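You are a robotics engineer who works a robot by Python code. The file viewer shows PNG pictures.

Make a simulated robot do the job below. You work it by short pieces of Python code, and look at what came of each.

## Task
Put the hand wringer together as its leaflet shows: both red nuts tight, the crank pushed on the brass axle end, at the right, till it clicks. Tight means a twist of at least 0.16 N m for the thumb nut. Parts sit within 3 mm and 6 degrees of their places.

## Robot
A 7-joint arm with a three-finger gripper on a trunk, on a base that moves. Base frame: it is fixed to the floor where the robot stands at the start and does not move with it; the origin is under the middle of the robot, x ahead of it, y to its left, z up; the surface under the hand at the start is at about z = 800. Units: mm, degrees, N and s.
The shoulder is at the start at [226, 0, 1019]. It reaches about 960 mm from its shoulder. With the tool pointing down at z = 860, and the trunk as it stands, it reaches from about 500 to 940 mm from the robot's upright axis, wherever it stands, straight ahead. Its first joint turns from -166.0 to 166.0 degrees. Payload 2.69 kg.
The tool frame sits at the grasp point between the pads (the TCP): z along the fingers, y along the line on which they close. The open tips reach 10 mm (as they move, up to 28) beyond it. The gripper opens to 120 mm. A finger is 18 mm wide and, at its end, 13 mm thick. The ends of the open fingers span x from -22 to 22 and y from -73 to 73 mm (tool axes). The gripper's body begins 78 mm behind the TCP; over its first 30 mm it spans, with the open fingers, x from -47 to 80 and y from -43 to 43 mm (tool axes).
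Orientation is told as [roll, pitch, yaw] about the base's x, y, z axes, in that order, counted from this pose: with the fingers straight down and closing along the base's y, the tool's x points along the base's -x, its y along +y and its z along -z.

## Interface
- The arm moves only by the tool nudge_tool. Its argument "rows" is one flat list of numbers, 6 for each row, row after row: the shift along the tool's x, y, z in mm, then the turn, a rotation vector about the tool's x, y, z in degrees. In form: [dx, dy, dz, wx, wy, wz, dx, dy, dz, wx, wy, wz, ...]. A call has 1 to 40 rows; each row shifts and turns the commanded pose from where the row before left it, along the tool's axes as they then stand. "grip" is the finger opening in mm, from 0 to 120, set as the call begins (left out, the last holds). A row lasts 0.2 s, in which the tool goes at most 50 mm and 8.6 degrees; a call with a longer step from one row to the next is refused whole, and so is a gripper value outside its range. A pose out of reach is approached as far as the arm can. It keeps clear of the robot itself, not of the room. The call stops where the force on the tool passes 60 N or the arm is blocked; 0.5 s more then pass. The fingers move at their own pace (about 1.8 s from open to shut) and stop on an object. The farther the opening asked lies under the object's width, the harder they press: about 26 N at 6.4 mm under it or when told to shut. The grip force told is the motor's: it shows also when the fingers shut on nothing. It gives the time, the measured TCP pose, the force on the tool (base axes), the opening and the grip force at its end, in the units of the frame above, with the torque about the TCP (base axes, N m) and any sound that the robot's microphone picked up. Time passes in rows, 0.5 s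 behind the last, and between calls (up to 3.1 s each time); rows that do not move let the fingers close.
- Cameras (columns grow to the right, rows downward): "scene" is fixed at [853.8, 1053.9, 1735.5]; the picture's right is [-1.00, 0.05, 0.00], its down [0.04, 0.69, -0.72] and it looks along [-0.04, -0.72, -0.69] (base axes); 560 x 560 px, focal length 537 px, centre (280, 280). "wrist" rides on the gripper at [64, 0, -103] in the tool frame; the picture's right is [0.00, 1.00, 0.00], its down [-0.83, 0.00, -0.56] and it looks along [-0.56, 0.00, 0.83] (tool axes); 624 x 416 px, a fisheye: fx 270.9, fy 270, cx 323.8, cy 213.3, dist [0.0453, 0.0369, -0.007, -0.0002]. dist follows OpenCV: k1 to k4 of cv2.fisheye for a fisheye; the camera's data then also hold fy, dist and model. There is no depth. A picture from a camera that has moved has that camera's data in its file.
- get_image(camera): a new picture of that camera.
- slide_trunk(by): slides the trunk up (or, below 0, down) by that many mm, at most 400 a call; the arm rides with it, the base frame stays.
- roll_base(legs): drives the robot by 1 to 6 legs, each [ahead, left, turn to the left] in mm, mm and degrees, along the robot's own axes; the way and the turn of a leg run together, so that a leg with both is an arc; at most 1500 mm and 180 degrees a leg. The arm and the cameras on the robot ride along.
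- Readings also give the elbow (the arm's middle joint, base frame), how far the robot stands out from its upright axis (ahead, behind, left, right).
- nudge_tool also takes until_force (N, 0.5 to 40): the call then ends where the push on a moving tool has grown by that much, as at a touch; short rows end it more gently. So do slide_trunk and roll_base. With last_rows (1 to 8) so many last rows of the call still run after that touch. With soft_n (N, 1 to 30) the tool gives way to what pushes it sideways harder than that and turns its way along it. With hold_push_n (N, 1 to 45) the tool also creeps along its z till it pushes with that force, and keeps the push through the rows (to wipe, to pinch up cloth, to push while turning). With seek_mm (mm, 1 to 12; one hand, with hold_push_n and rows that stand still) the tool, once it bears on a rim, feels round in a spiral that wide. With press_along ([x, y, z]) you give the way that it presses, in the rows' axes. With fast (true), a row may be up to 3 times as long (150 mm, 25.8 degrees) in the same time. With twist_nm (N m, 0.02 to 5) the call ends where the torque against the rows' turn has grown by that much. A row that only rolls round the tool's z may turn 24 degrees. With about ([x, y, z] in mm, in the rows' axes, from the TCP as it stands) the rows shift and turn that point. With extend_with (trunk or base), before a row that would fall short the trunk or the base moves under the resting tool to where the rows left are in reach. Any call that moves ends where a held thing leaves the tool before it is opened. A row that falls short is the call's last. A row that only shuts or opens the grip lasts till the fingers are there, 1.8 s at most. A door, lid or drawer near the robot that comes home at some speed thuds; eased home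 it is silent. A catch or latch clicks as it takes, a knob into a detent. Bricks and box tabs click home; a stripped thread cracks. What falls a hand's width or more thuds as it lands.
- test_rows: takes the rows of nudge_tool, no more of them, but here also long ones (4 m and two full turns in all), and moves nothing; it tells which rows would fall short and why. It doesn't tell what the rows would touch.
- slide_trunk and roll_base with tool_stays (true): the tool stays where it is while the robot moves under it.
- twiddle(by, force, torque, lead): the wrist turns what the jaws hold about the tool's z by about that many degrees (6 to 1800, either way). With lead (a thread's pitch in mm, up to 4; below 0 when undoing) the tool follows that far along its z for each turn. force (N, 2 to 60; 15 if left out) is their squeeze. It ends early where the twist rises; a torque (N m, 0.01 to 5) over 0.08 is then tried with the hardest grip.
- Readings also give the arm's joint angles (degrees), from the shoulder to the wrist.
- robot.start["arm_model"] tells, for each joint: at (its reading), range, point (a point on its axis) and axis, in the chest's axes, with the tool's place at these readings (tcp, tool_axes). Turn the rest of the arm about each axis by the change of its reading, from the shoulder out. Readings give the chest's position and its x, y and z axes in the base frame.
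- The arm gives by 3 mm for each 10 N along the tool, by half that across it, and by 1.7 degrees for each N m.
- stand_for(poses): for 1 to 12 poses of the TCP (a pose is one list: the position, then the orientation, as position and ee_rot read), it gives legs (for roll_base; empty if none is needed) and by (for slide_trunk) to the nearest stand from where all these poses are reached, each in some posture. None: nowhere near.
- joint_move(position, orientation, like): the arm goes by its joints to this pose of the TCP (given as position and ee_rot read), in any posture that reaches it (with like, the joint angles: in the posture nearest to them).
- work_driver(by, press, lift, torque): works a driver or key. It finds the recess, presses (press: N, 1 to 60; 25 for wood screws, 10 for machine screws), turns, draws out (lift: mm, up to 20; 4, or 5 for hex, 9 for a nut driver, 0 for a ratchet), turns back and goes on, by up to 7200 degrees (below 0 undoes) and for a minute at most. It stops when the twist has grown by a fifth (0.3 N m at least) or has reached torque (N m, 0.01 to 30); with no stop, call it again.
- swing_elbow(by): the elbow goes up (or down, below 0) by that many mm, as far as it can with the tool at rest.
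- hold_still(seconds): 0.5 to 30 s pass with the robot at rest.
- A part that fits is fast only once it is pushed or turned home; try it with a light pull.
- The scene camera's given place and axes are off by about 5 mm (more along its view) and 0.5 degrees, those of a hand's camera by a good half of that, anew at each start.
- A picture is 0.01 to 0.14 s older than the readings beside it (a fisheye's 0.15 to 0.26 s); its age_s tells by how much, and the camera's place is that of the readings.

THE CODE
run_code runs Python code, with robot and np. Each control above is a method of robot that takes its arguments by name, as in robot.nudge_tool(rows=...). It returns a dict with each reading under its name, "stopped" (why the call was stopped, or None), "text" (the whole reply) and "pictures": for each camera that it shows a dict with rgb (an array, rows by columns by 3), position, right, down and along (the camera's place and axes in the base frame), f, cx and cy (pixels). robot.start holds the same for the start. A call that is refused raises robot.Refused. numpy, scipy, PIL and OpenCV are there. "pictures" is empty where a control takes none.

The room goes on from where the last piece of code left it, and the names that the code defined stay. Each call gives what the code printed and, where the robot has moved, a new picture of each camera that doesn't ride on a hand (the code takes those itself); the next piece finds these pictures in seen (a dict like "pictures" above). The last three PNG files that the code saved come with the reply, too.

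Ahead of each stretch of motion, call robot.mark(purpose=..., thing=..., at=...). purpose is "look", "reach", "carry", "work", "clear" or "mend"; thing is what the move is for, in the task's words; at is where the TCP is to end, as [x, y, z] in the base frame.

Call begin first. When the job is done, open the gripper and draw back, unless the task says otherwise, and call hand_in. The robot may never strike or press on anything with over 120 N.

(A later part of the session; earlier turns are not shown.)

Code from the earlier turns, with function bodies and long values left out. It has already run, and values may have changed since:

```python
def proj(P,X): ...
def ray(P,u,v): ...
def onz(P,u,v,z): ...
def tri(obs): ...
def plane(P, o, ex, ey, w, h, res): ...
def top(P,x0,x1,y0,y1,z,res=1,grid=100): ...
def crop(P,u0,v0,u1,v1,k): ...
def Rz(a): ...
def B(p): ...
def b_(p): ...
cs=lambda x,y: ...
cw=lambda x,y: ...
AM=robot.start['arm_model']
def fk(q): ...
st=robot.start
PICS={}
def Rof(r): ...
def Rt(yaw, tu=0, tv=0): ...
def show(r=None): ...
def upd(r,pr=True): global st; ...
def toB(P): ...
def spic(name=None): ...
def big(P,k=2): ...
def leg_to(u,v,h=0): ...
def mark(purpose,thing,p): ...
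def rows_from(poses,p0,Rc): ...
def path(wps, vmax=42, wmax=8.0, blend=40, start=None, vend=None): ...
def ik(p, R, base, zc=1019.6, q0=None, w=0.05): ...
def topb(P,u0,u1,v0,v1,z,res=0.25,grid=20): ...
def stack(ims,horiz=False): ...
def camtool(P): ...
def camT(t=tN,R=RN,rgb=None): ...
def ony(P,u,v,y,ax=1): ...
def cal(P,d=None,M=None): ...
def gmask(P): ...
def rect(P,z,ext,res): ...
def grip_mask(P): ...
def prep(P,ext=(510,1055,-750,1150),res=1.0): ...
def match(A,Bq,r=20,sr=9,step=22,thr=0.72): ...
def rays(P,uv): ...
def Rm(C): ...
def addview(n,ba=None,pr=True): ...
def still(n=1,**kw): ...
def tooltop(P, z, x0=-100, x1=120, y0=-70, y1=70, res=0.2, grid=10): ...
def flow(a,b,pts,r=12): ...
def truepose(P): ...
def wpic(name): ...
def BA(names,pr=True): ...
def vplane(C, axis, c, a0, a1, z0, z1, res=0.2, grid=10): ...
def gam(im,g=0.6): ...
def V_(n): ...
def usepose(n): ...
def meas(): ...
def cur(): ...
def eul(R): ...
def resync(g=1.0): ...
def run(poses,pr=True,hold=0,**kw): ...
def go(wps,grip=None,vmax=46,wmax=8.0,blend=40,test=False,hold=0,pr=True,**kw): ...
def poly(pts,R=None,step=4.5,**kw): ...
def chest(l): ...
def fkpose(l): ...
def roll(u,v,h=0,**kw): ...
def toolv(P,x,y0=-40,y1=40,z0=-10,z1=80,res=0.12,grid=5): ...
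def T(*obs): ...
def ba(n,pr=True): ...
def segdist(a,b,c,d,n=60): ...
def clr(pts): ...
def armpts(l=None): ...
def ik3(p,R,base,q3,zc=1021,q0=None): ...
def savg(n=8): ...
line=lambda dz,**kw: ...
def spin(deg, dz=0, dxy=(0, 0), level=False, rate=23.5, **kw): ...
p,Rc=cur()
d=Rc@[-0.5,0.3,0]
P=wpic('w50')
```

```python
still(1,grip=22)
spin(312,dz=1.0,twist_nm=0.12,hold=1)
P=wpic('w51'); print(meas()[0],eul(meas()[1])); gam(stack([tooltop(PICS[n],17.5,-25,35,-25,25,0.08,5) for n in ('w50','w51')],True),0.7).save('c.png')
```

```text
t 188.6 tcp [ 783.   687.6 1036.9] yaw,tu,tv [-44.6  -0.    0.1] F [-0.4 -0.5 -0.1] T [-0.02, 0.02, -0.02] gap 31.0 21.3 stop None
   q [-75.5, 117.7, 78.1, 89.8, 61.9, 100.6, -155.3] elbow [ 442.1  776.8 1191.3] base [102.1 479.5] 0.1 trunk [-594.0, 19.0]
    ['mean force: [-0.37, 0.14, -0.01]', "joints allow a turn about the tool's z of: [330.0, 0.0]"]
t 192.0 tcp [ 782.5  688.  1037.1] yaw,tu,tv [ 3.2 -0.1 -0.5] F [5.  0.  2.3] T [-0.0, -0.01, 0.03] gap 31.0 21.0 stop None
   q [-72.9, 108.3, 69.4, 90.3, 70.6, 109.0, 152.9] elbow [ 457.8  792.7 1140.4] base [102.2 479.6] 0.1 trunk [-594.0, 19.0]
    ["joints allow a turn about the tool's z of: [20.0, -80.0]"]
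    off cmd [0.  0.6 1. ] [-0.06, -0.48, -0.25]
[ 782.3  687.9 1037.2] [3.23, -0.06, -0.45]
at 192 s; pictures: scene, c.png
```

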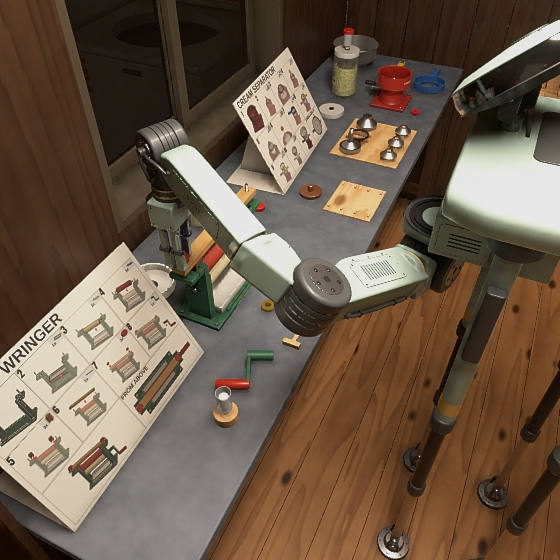

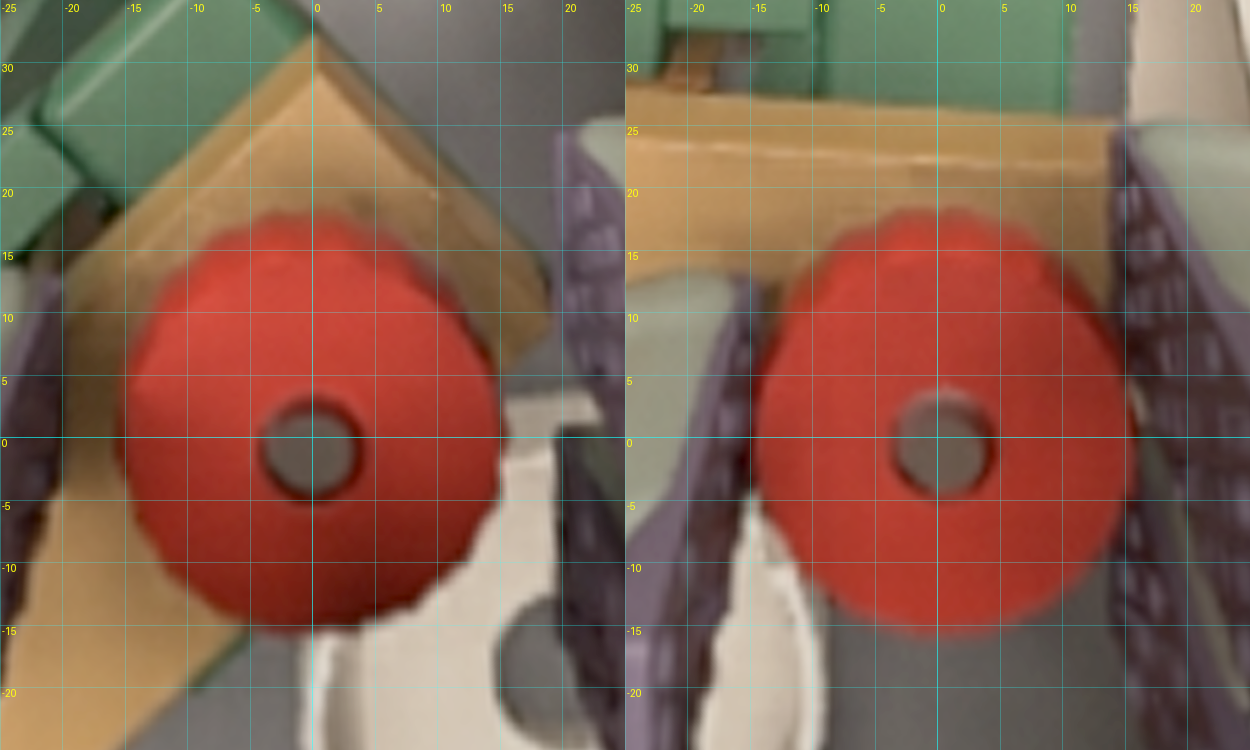

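```python
def spin(deg,dz=0,dxy=(0,0),pre=0,rate=23.5,**kw):
    p,Rc=cur(); n=max(2,int(np.ceil(abs(deg)/rate))); poses=[(p,Rc)]*pre
    for i in range(n):
        f=(i+1)/n; poses.append((p+Rc[:,2]*dz*f+np.array([dxy[0],dxy[1],0])*f,Rc@Rz(deg*f)))
    return run(poses,**kw)
def stroke(tw=0.12,dz=1.0):
    spin(-156-st['joint angles'][6],pre=1,grip=42,pr=False)
    still(1,grip=22)
    r=spin(312,dz=dz,twist_nm=tw,hold=1); return r
r=stroke()
P=wpic('w52'); print(meas()[0],eul(meas()[1])); gam(stack([tooltop(PICS[n],17.5,-25,35,-25,25,0.08,5) for n in ('w51','w52')],True),0.7).save('c.png')
crop(savg(),150,160,290,300,8).save('b.png')
```

```text
t 197.2 tcp [ 781.4  687.6 1035.9] yaw,tu,tv [-47.5   0.3  -0.2] F [1.6 0.5 0.3] T [0.01, -0.02, 0.0] gap 30.9 25.3 stop None
   q [-75.3, 116.2, 76.8, 90.2, 63.4, 101.6, -153.1] elbow [ 446.   779.  1184.3] base [102.1 479.5] 0.1 trunk [-593.0, 20.0]
    ['mean force: [0.98, 0.15, 0.04]', "joints allow a turn about the tool's z of: [330.0, -10.0]"]
t 200.4 tcp [ 781.5  688.1 1034.6] yaw,tu,tv [ 0.2 -0.1 -0.3] F [ 3.7 -0.1  0.6] T [-0.02, -0.01, 0.03] gap 30.9 25.8 stop None
   q [-72.4, 107.2, 68.5, 90.1, 71.6, 110.2, 155.5] elbow [ 461.   795.6 1134.3] base [102.2 479.6] 0.1 trunk [-593.0, 20.0]
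    ["joints allow a turn about the tool's z of: [10.0, -90.0]"]
    off cmd [-0.3  0.5 -0.7] [-0.13, -0.15, -0.06]
[ 782.1  687.8 1034.3] [0.29, -0.09, -0.29]
at 200 s; pictures: scene, c.png, b.png
```

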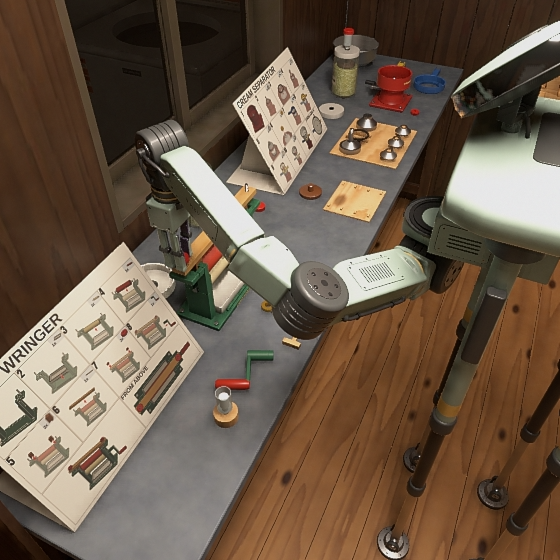

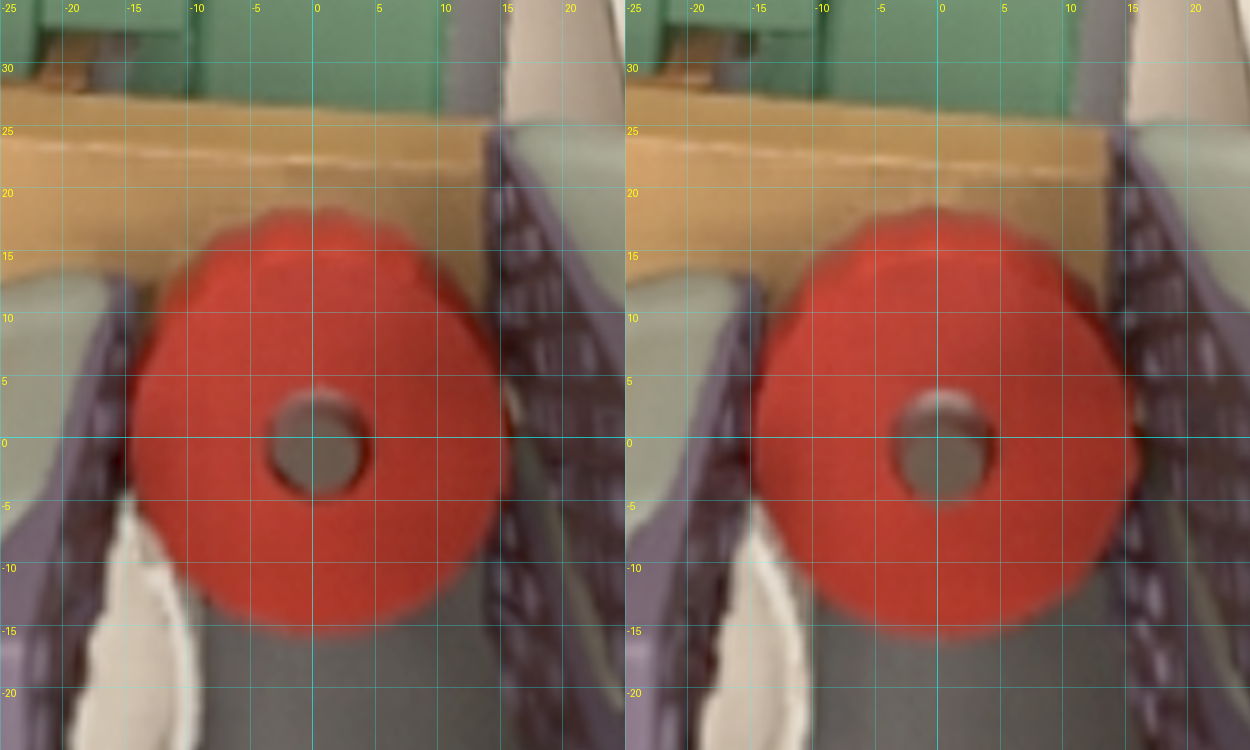

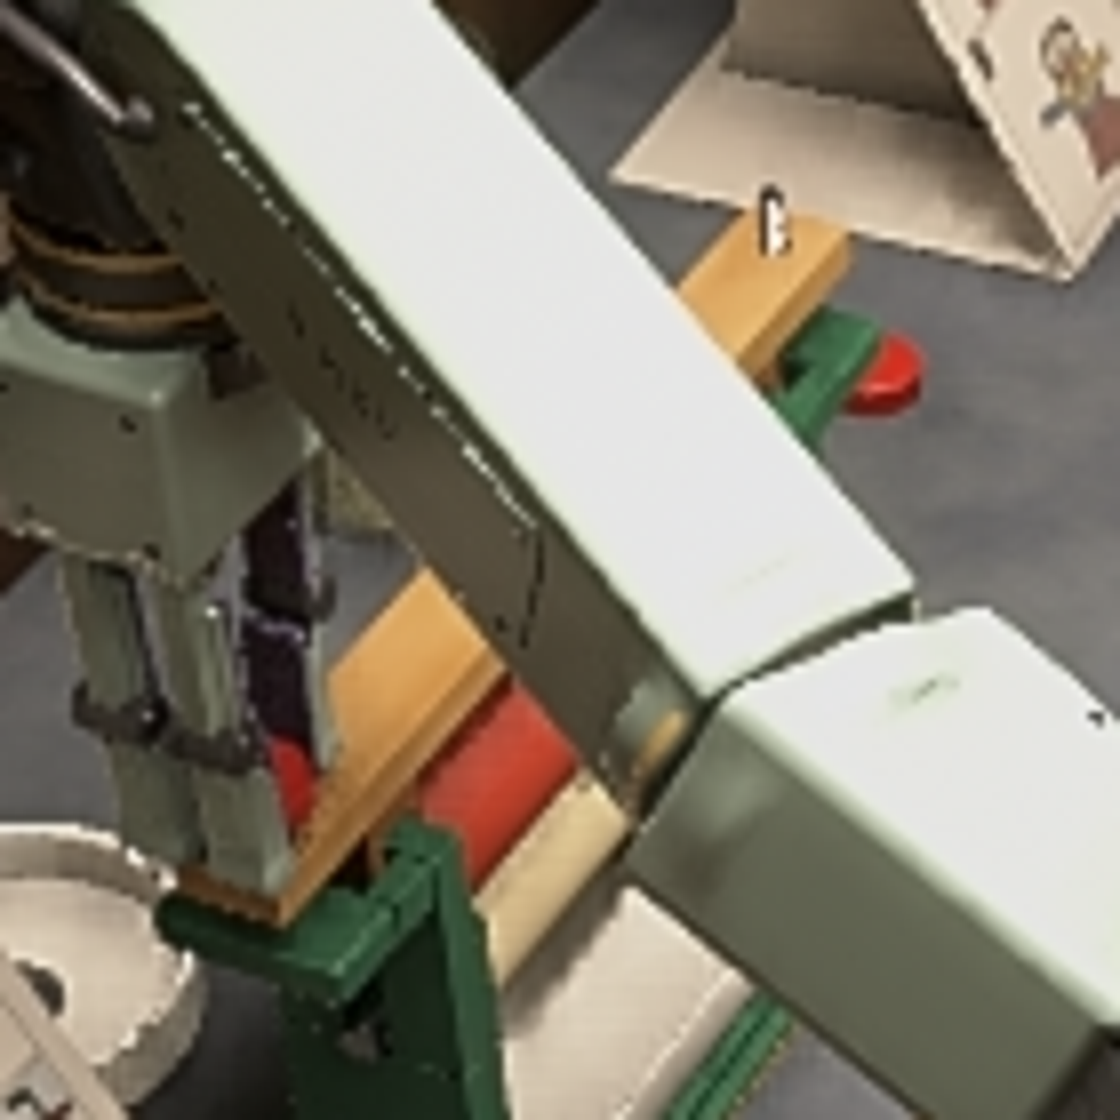

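```python
def stroke(tw=0.12,dz=1.0,z=1037,dxy=(0,0)):
    spin(-156-st['joint angles'][6],dz=cur()[0][2]-z,dxy=dxy,pre=1,grip=42,pr=False)
    still(1,grip=22)
    r=spin(312,dz=dz,twist_nm=tw,hold=1); return r
r=stroke(dxy=(0.4,0))
P=wpic('w53'); print(meas()[0],eul(meas()[1])); gam(stack([tooltop(PICS[n],17.5,-25,35,-25,25,0.08,5) for n in ('w52','w53')],True),0.7).save('c.png')
crop(savg(),150,160,290,300,8).save('b.png')
```

```text
t 205.3 tcp [ 781.8  688.  1035.7] yaw,tu,tv [-48.6   0.1  -0.1] F [1.8 2.2 1. ] T [0.04, -0.03, 0.02] gap 30.8 21.9 stop None
   q [-75.5, 117.2, 77.8, 90.1, 62.4, 100.7, -151.7] elbow [ 443.   779.  1187.6] base [102.2 479.6] 0.1 trunk [-593.0, 20.0]
    ['mean force: [1.4, 0.34, 0.17]', "joints allow a turn about the tool's z of: [330.0, 0.0]"]
t 208.2 tcp [ 782.2  689.  1035. ] yaw,tu,tv [68.2 -0.1 -0.2] F [2.3 0.9 0.2] T [0.05, 0.01, -0.22] gap 30.8 22.4 stop stopped in row 13: the torque grew by the amount asked; the commanded pose is now the measured one
   q [-73.0, 109.1, 70.1, 89.9, 69.9, 108.6, 88.3] elbow [ 460.   793.2 1140.8] base [102.1 479.5] 0.1 trunk [-592.0, 21.0]
    ["joints allow a turn about the tool's z of: [80.0, -70.0]", 'stopped in row 13: the torque grew by the amount asked; the commanded pose is now the measured one']
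[ 783.   688.6 1035.2] [68.28, -0.03, -0.19]
at 208 s; pictures: scene, c.png, b.png
```

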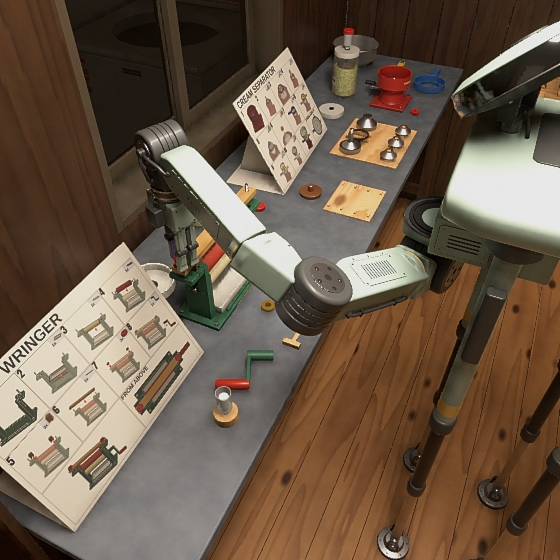

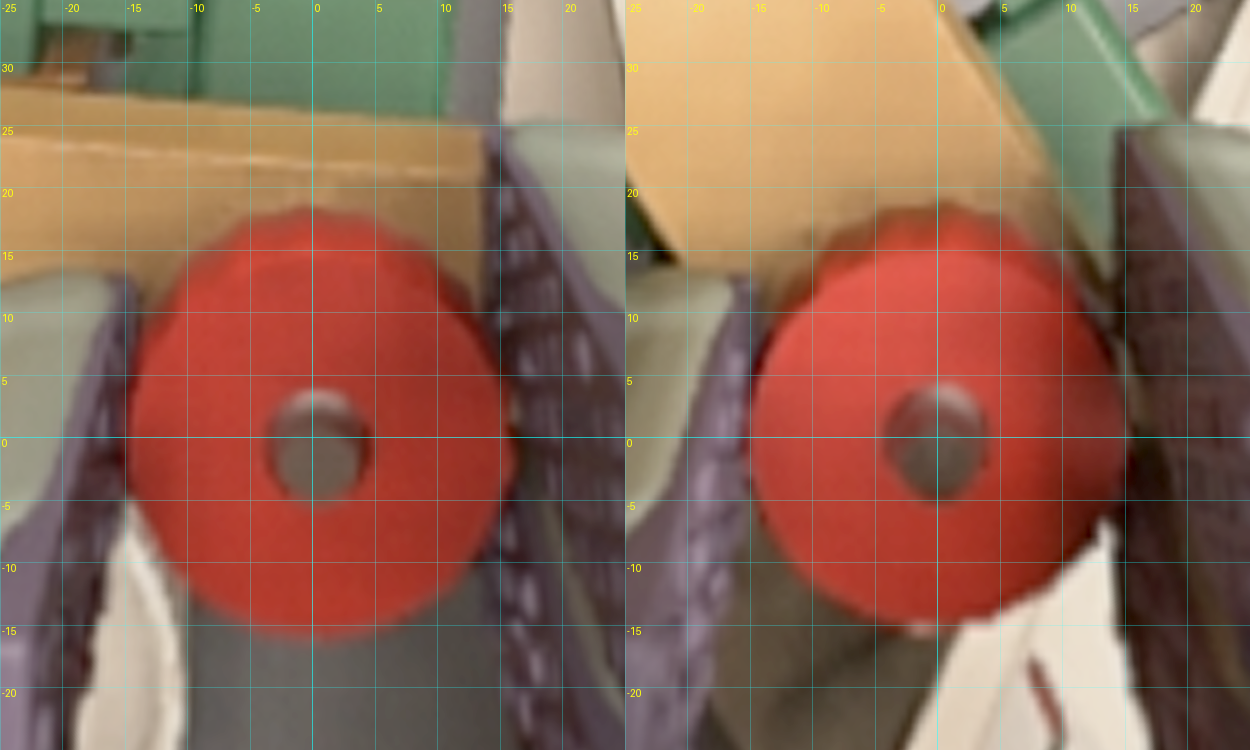

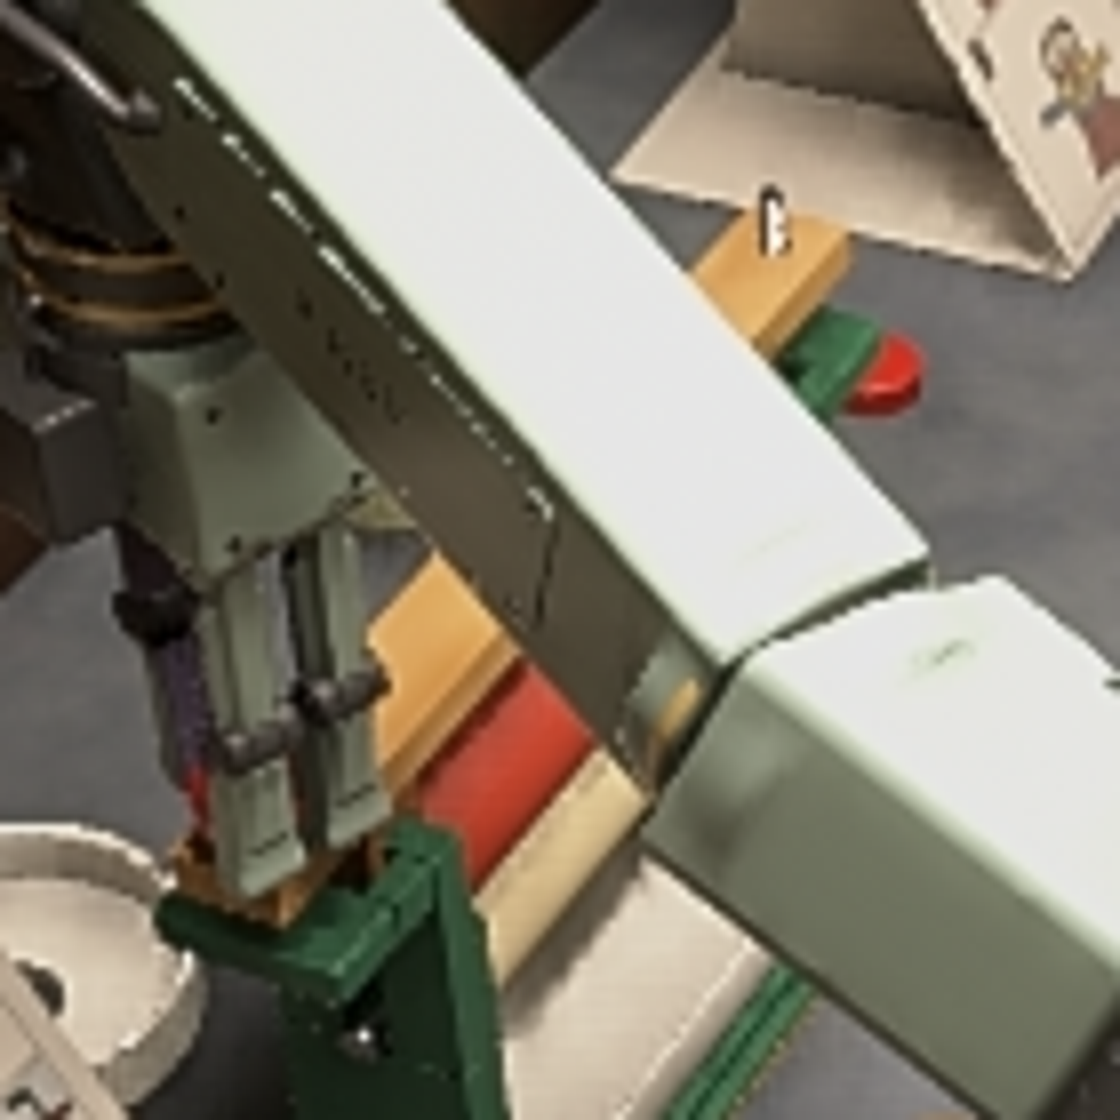

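```python
r=spin(12,rate=1.0,twist_nm=0.44)
r=upd(robot.hold_still(seconds=0.5))
```

```text
t 211.6 tcp [ 782.4  689.1 1035. ] yaw,tu,tv [57.5 -0.  -0.2] F [0.8 0.9 0.6] T [0.02, 0.0, 0.32] gap 30.8 22.4 stop None
   q [-73.6, 110.5, 71.5, 90.0, 68.6, 107.0, 99.4] elbow [ 454.3  793.1 1149.1] base [102.2 479.6] 0.1 trunk [-592.0, 21.0]
    ["joints allow a turn about the tool's z of: [70.0, -50.0]"]
    off cmd [-0.1 -0.2 -0.3] [0.02, -0.07, 1.39]
t 212.1 tcp [ 782.4  689.1 1035. ] yaw,tu,tv [57.4 -0.  -0.2] F [ 0.5 -0.2  0.9] T [0.01, -0.02, 0.24] gap 30.8 21.4 stop None
   q [-73.6, 110.4, 71.5, 90.0, 68.7, 107.0, 99.5] elbow [ 454.3  793.1 1149.1] base [102.1 479.5] 0.1 trunk [-592.0, 21.0]
    ['mean force: [0.13, 0.28, -0.2]']
at 212 s; pictures: scene
```

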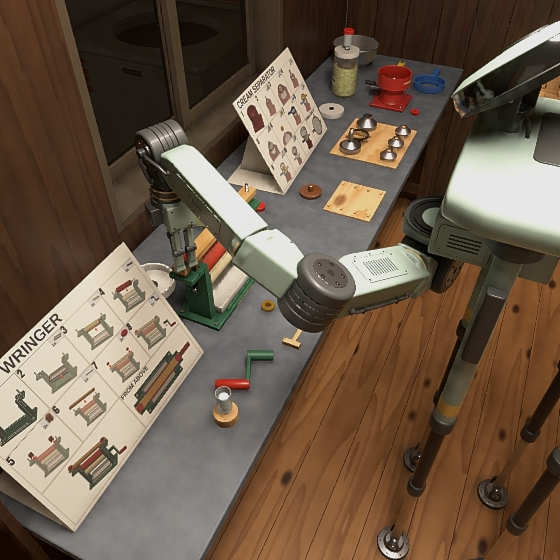

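```python
P=wpic('w54'); gam(stack([tooltop(PICS[n],19,-25,35,-25,25,0.08,5) for n in ('w53','w54')],True),0.7).save('c.png')
mark('clear','near red nut',[760,660,1095])
still(1,grip=50)
mark('reach','far red nut',[592,-531,832])
go([([782.3,688.5,1080],Rt(58)),([680,520,1095],Rt(70)),([630,250,1010],Rt(90))],vmax=48,blend=40)
roll(64,-300,0)
P=wpic('w55'); big(P).save('a.png')
stack([gam(topb(V_(n),560,620,-560,-500,811.5,0.1,5),0.7) for n in ('w55','w23','w25')],True).save('b.png')
```

```text
t 212.9 tcp [ 782.4  689.1 1035. ] yaw,tu,tv [56.9 -0.  -0.2] F [-0.3  0.1 -1. ] T [-0.0, -0.01, 0.01] gap 50.2 0.0 stop None
   q [-73.5, 110.4, 71.5, 90.0, 68.7, 107.1, 100.0] elbow [ 454.3  793.1 1149.1] base [102.2 479.6] 0.1 trunk [-592.0, 21.0]
    ['mean force: [0.14, 0.03, 0.07]', "joints allow a turn about the tool's z of: [70.0, -50.0]"]
t 216.0 tcp [ 632.1  249.1 1012.9] yaw,tu,tv [90.2  0.2 -0.4] F [-0.6 -0.1 -0.4] T [0.02, -0.04, 0.02] gap 50.2 0.1 stop None
   q [-28.1, 115.0, 67.3, 115.0, 57.8, 98.1, -4.4] elbow [ 626.3  603.4 1176.5] base [102.1 479.5] 0.1 trunk [-592.0, 21.0]
    ["joints allow a turn about the tool's z of: [180.0, -170.0]"]
    off cmd [ 2.3 -1.3  2.2] [0.16, -0.31, 0.2]
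t 222.2 tcp [ 599.  -515.6 1011.3] yaw,tu,tv [90.7  0.1 -0.2] F [-0.  -1.   0.1] T [0.04, -0.0, 0.0] gap 50.2 0.2 stop None
   q [-28.2, 115.0, 67.3, 115.0, 57.9, 98.0, -4.3] elbow [ 590.9 -162.2 1176.4] base [  67.3 -285.2] 0.6 trunk [-592.0, 22.0]
    off cmd [ 2.3 -2.1  0.6]
at 222 s; pictures: scene, c.png, a.png, b.png
```

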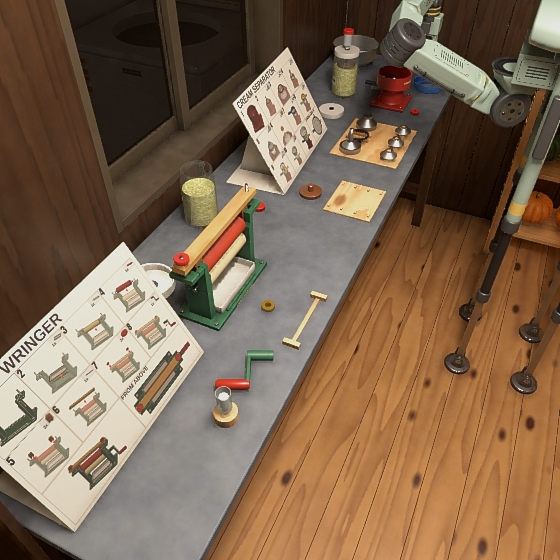

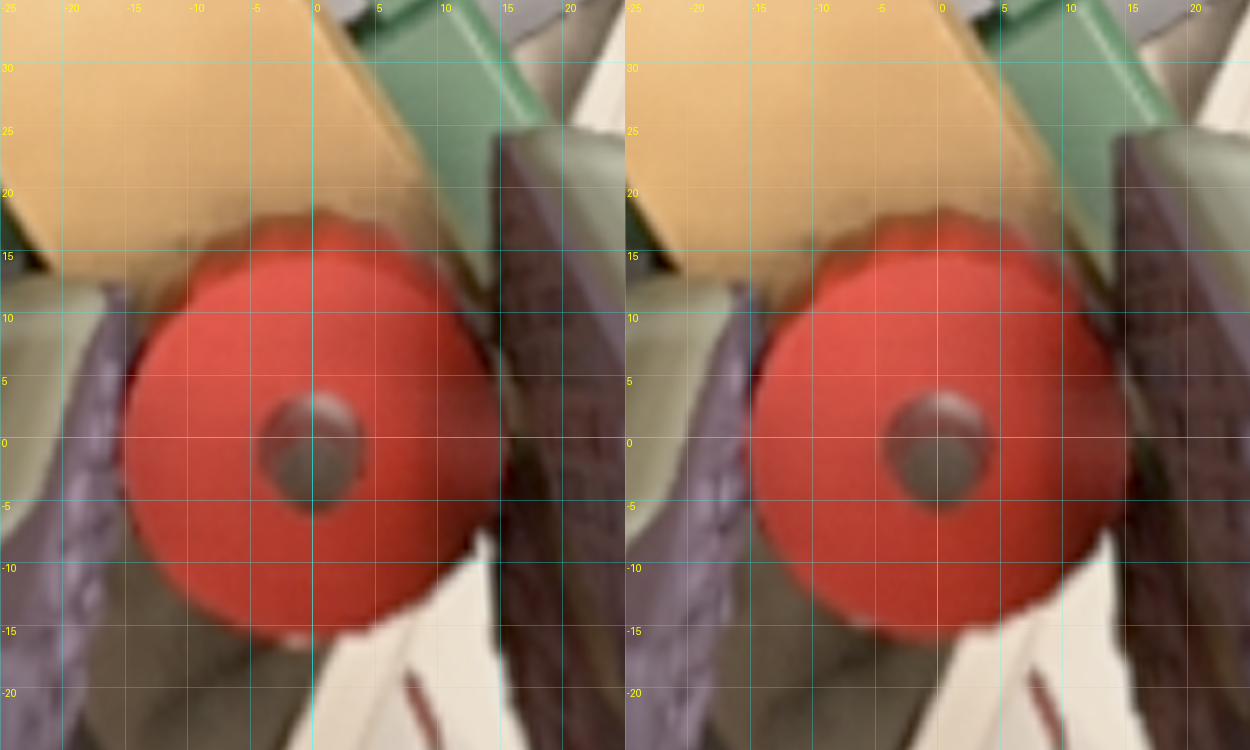

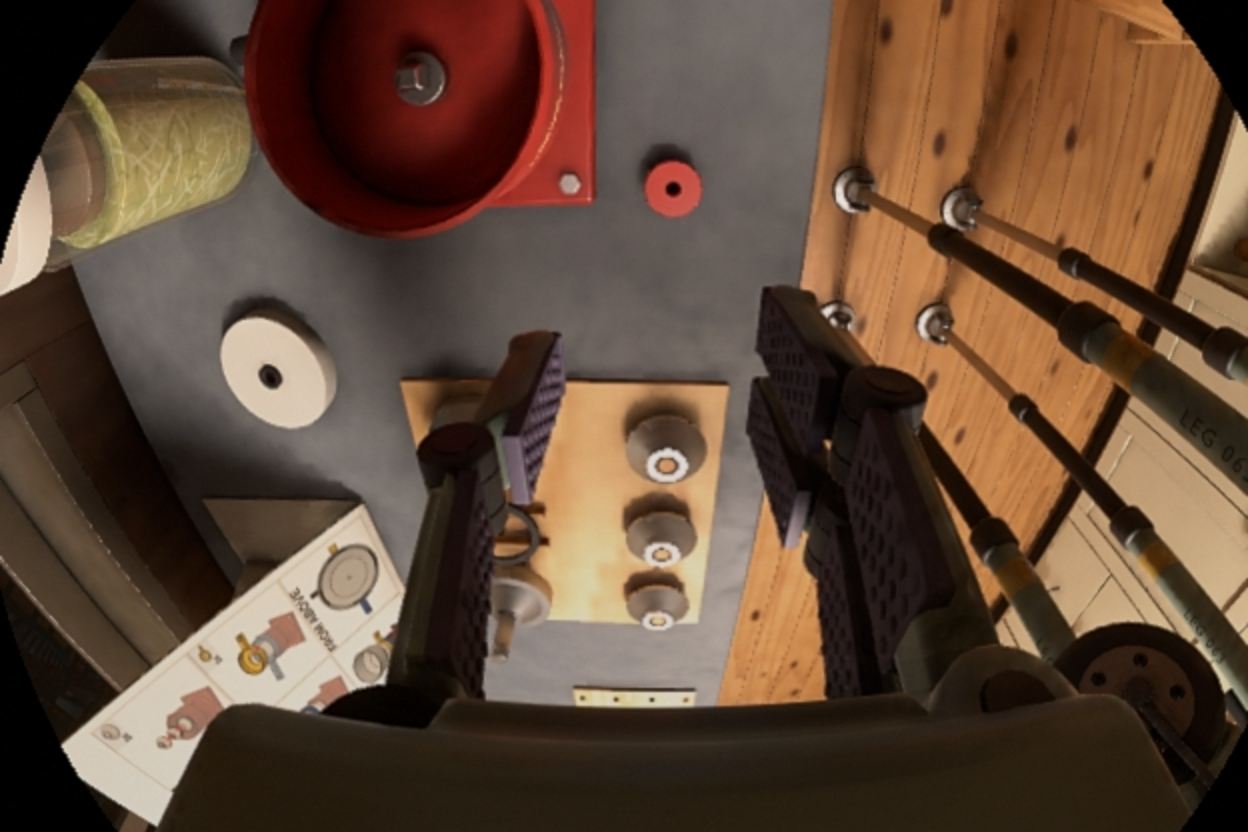

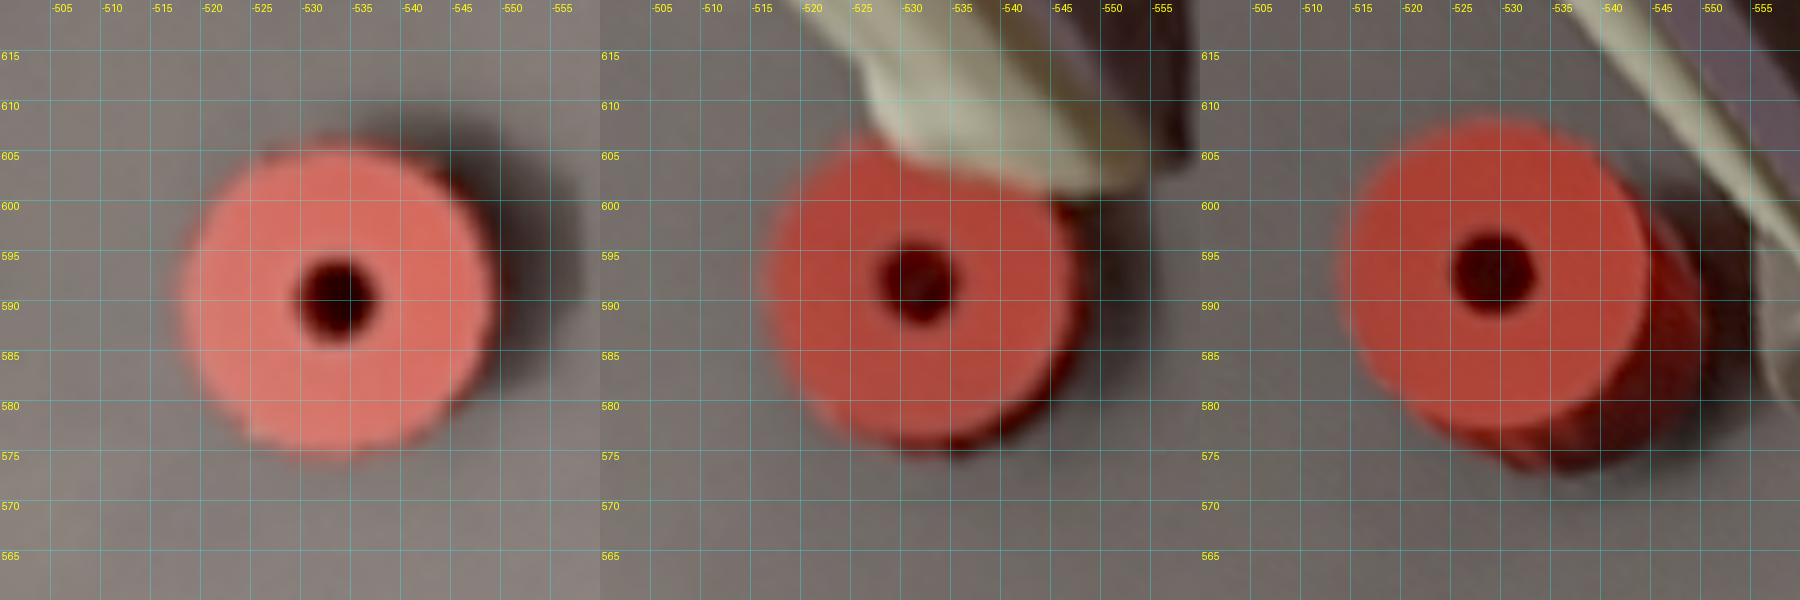

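```python
T(('w55',419/2,75/2),('w23',692/2,512/2),('s0',310+760/9-0.5,20+465/9))
stack([gam(topb(V_(n),560,800,-700,-480,z,0.5,20),0.7) for n,z in (('w55',915),('w23',915),('w55',935),('w23',935))],True).save('b.png')
```

```text
[ 693.8 -594.6  902.8] [array([-6.1,  0.1]), array([-0.7, 10.3]), array([2.7, 2.9])]
at 222 s; pictures: b.png
```

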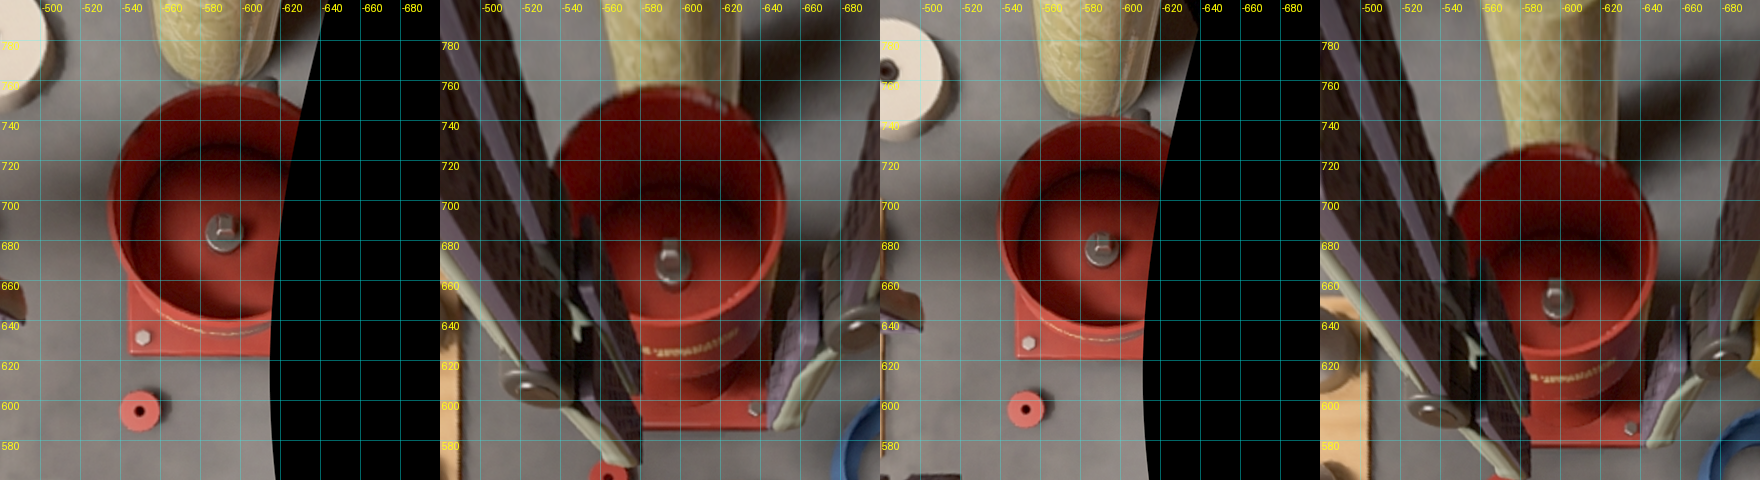

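```python
go([([591,-532.5,945],Rt(62)),([590.5,-532.5,852],Rt(60))],grip=46,vmax=40,hold=2,blend=25)
P=wpic('w56'); big(P).save('a.png'); print(meas()[0])
gam(topb(V_('w56'),560,620,-560,-500,811.8,0.1,5),0.7).save('b.png')
```

```text
t 224.3 tcp [ 591.6 -533.5  851.9] yaw,tu,tv [60.   0.2 -0.3] F [-1.1  0.4 -0.3] T [-0.03, -0.03, 0.01] gap 45.7 0.1 stop None
   q [-23.2, 100.9, 83.5, 125.3, 77.6, 89.2, 17.8] elbow [ 632.  -174.3 1082.2] base [  67.3 -285. ] 0.6 trunk [-592.0, 22.0]
    ['mean force: [-0.18, -0.3, -0.61]', "joints allow a turn about the tool's z of: [150.0, -190.0]"]
    off cmd [ 0.6 -1.   0.3] [0.18, -0.3, 0.06]
[ 591.4 -534.   852.3]
at 224 s; pictures: scene, a.png, b.png
```

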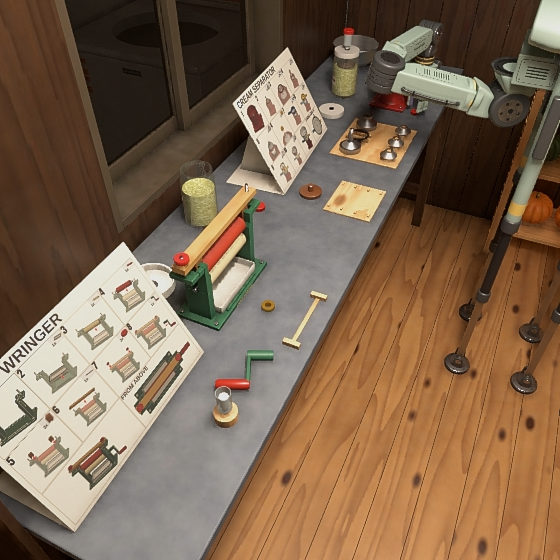

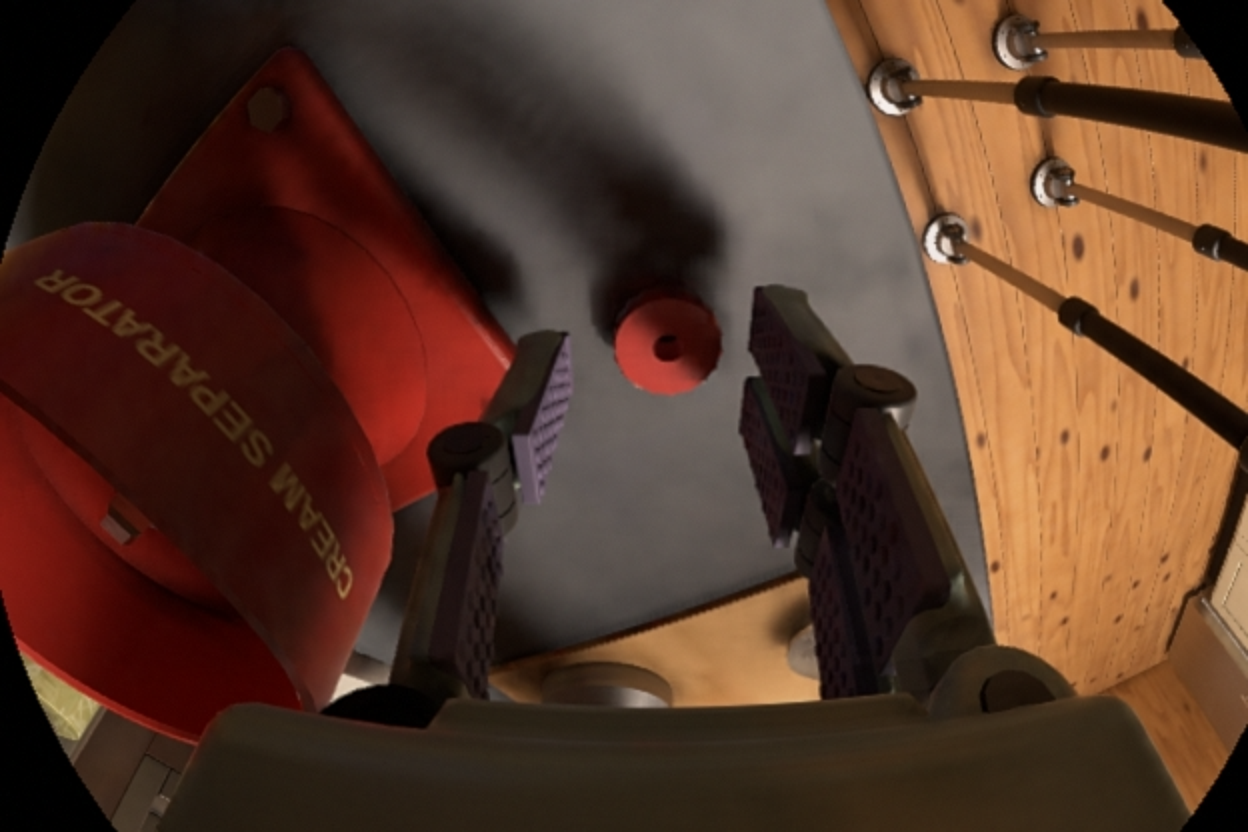

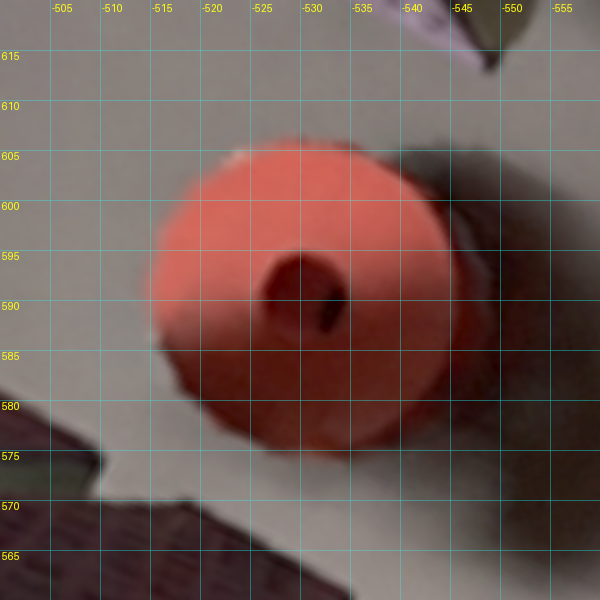

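```python
p=cur()[0]+[-0.9,3.0,0]
go([((p[0],p[1],832),Rt(60))],vmax=12)
still(1,grip=20)
P=wpic('w57'); print(meas()[0])
gam(tooltop(P,20,-25,25,-25,25,0.08,5),0.7).save('b.png')
stack([topb(V_(n),560,700,680,820,809,0.2,10) for n in ('w33','w11','s0')],True).save('c.png')
for base in [(100,450,0),(50,450,0),(0,450,0),(-50,450,0),(0,350,0),(0,550,0)]:
    for th in (-90,-78):
        Rm_=Rt(90,0,th); p=np.array([782.3,405,898])-Rm_[:,2]*20
        q,e,pts=ik(p,Rm_,base,1014,q0=[-70,100,85,110,80,40,40]); print(base,th,q,round(e,1),pts[3],pts[5])
    q,e,pts=ik(np.array([782,408,1090]),Rt(90),base,1014,q0=[-40,110,75,90,65,100,20]); print('   stud',q,round(e,1))
```

```text
t 225.2 tcp [ 589.5 -531.1  833. ] yaw,tu,tv [60.1  0.2 -0.3] F [0.5 0.8 0.1] T [-0.01, 0.0, -0.02] gap 45.7 0.0 stop None
   q [-23.4, 99.7, 86.0, 126.2, 80.0, 87.7, 17.4] elbow [ 633.2 -172.8 1079.9] base [  67.3 -285. ] 0.6 trunk [-592.0, 22.0]
    ["joints allow a turn about the tool's z of: [150.0, -190.0]"]
    off cmd [-0.  -1.6  1. ] [0.17, -0.27, 0.16]
t 226.2 tcp [ 589.5 -531.1  833. ] yaw,tu,tv [60.2 -0.   0.1] F [ 1.1 -0.2  0.6] T [0.01, -0.03, -0.01] gap 30.5 25.1 stop None
   q [-23.6, 99.5, 85.9, 126.0, 79.8, 87.7, 17.8] elbow [ 633.1 -171.4 1072.1] base [  67.3 -285. ] 0.6 trunk [-592.0, 22.0]
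    ['mean force: [-0.18, 0.03, 0.08]', "joints allow a turn about the tool's z of: [150.0, -190.0]"]
[ 590.5 -531.4  833.4]
(100, 450, 0) -90 [-146.2   19.7  147.   147.   164.    34.3   92.3] 48.6 [259.8 518.  665.1] [555.4 468.1 867.5]
(100, 450, 0) -78 [-32.4 124.  127.  147.  164.  100.2 -50.6] 47.2 [ 603.9  592.5 1197.7] [566.7 355.3 927. ]
   stud [-46.9 115.1  65.7  91.5  62.3 111.2  34.6] 0.0
(50, 450, 0) -90 [-81.5 -48.8  72.1 145.8 164.   50.4 147.5] 0.0 [271.1 184.2 768.7] [526.9 405.  898. ]
(50, 450, 0) -78 [-49.2 124.  113.9 147.  164.   82.3 -39.3] 16.4 [ 501.6  660.8 1203.4] [537.8 387.  969.7]
   stud [-41.  115.9  70.9  80.6  65.8 111.3  41.4] 0.0
(0, 450, 0) -90 [-92.6 -52.7  79.2 137.8 164.   51.1 153.4] 0.1 [274.2 169.4 790.7] [526.9 405.  897.9]
(0, 450, 0) -78 [-47.4 124.  115.5 138.8 164.   75.3 -38.3] 16.0 [ 458.2  654.2 1202.7] [536.9 388.5 970.1]
   stud [-33.8 116.3  76.1  67.5  69.4 111.7  49.1] 0.0
(-50, 450, 0) -90 [ 78.4  57.4 -96.1 129.4 164.   50.5 159.3] 0.0 [271.5 162.  816.8] [526.9 405.  898. ]
(-50, 450, 0) -78 [-43.9 124.  118.5 130.1 164.   68.8 -38.2] 15.1 [ 420.   641.3 1201.3] [536.8 389.7 969.1]
   stud [-24.2 116.4  81.8  50.2  73.7 112.5  58.8] 0.0
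(0, 350, 0) -90 [-106.    -4.9   93.7  137.6  164.    50.1  105.4] 0.0 [269.7 327.9 655.5] [526.9 405.  898. ]
(0, 350, 0) -78 [-59.8  14.1  50.2 138.8 164.   68.6  87.3] 8.3 [305.4 431.  670.4] [532.5 418.2 951.8]
   stud [-43.6 115.4  74.9  67.1  70.9 112.6  59.3] 0.0
(0, 550, 0) -90 [-13.5 124.  135.8 131.6 164.   98.2 -55.7] 12.0 [ 536.5  599.  1194.3] [526.7 386.6 901.6]
(0, 550, 0) -78 [-32.3 116.6 115.7 134.4 164.   86.7 -36.3] 0.0 [ 521.5  698.9 1161.7] [532.5 405.  951.1]
   stud [-21.1 117.1  79.   62.5  69.6 111.2  42.1] 0.0
at 226 s; pictures: scene, b.png
```

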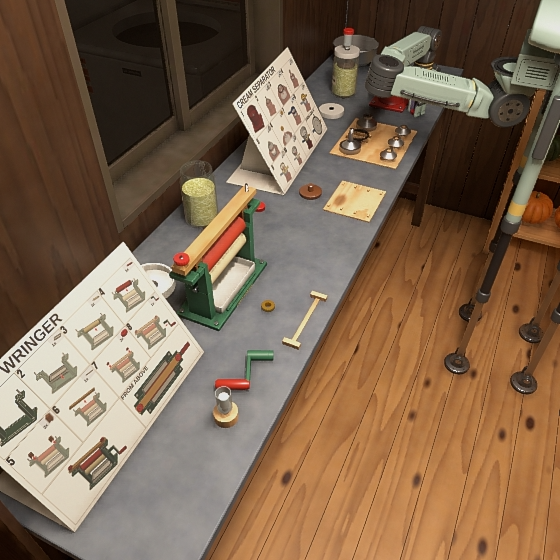

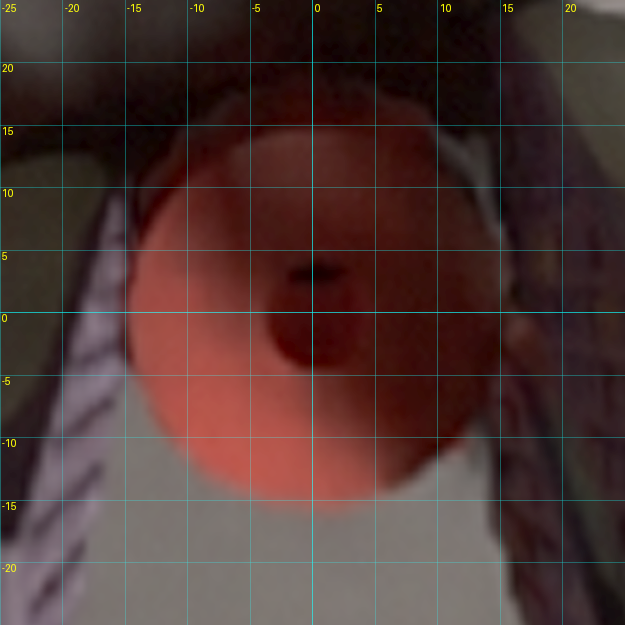

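```python
import inspect
print(st['text'])
print(cur())
```

```text
t: 226.2
position: [272.5, -745.2, 833.0]
ee_rot: [0.1, 0.1, 32.3]
force: [0.9, -0.7, 0.6]
mean force: [-0.18, 0.03, 0.08]
wrist_torque: [0.0, -0.03, -0.01]
finger_gap: 30.5
finger_force: 25.1
joint angles: [-23.6, 99.5, 85.9, 126.0, 79.8, 87.7, 17.8]
elbow: [479.3, -447.7, 1072.1]
joints allow a turn about the tool's z of: [150.0, -190.0]
trunk travel left (down, up): [-592.0, 22.0]
robot x, y, heading: [-73.9, -283.3, -27.3]
stands out: [628.0, 306.0, 306.0, 331.0]
chest position: [37.7, -343.5, 1015.0]
chest axes: [[0.8881, -0.4596, 0.0], [0.4596, 0.8881, 0.0], [0.0, 0.0, 1.0]]
(array([ 589.7, -530.2,  832.3]), array([[-0.5, -0.9,  0. ],
       [-0.9,  0.5,  0. ],
       [-0. , -0. , -1. ]]))
at 226 s; pictures: none, as the robot has not moved
```

```python
print(AM)
print(list(PICS.keys()))
S=savg()
big(S).save('a.png') if hasattr(big(S),'save') else None
stack([topb(V_(n),560,700,680,820,809,0.35,20) for n in ['w33','w32','w11']],True).save('b.png')
```

```text
{'at': [-50.41, 123.46, 52.85, 98.16, 47.13, 114.86, 110.82], 'range': [[-164.0, 164.0], [-66.0, 124.0], [-147.0, 147.0], [2.0, 147.0], [-164.0, 164.0], [-115.0, 115.0], [-172.0, 172.0]], 'point': [[100.0, 0.0, 100.0], [100.0, 0.0, 0.0], [157.4, 69.4, 59.5], [305.6, 204.5, 216.2], [363.3, 125.4, 286.5], [442.3, -82.2, 389.4], [442.3, -82.2, 319.4]], 'axis': [[0.0, 0.0, -1.0], [0.7706, -0.6373, 0.0], [0.5317, 0.6429, 0.5513], [0.7454, -0.0463, -0.665], [0.3224, -0.8481, 0.4204], [0.9347, 0.3554, 0.0], [0.0, -0.0001, -1.0]], 'slides': [False, False, False, False, False, False, False], 'tcp': [442.3, -82.2, 154.0], 'tool_axes': [[-1.0, 0.0, 0.0], [0.0, 1.0, -0.0001], [0.0, -0.0001, -1.0]]}
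['s0', 'w0', 'w1', 'w2', 'w3', 'w4', 'w5', 'w5b', 'w6', 'w7', 'w8', 'w9', 'w10', 'w11', 'w12', 'w13', 'w14', 'w15', 'w16', 'w17', 'w18', 'w19', 'w20', 'w21', 'w22', 'w23', 'w24', 'w25', 'w26', 'w27', 'w27b', 'w28', 'w29', 'w30', 'w31', 'w32', 'w33', 'w34', 'w35', 'w36', 'w37', 'w38', 'w39', 'w40', 'w41', 'w42', 'w43', 'w44', 'w45', 'w46', 'w47', 'w48', 'w49', 'w50', 'w51', 'w52', 'w53', 'w54', 'w55', 'w56', 'w57']
at 226 s; pictures: a.png, b.png
```

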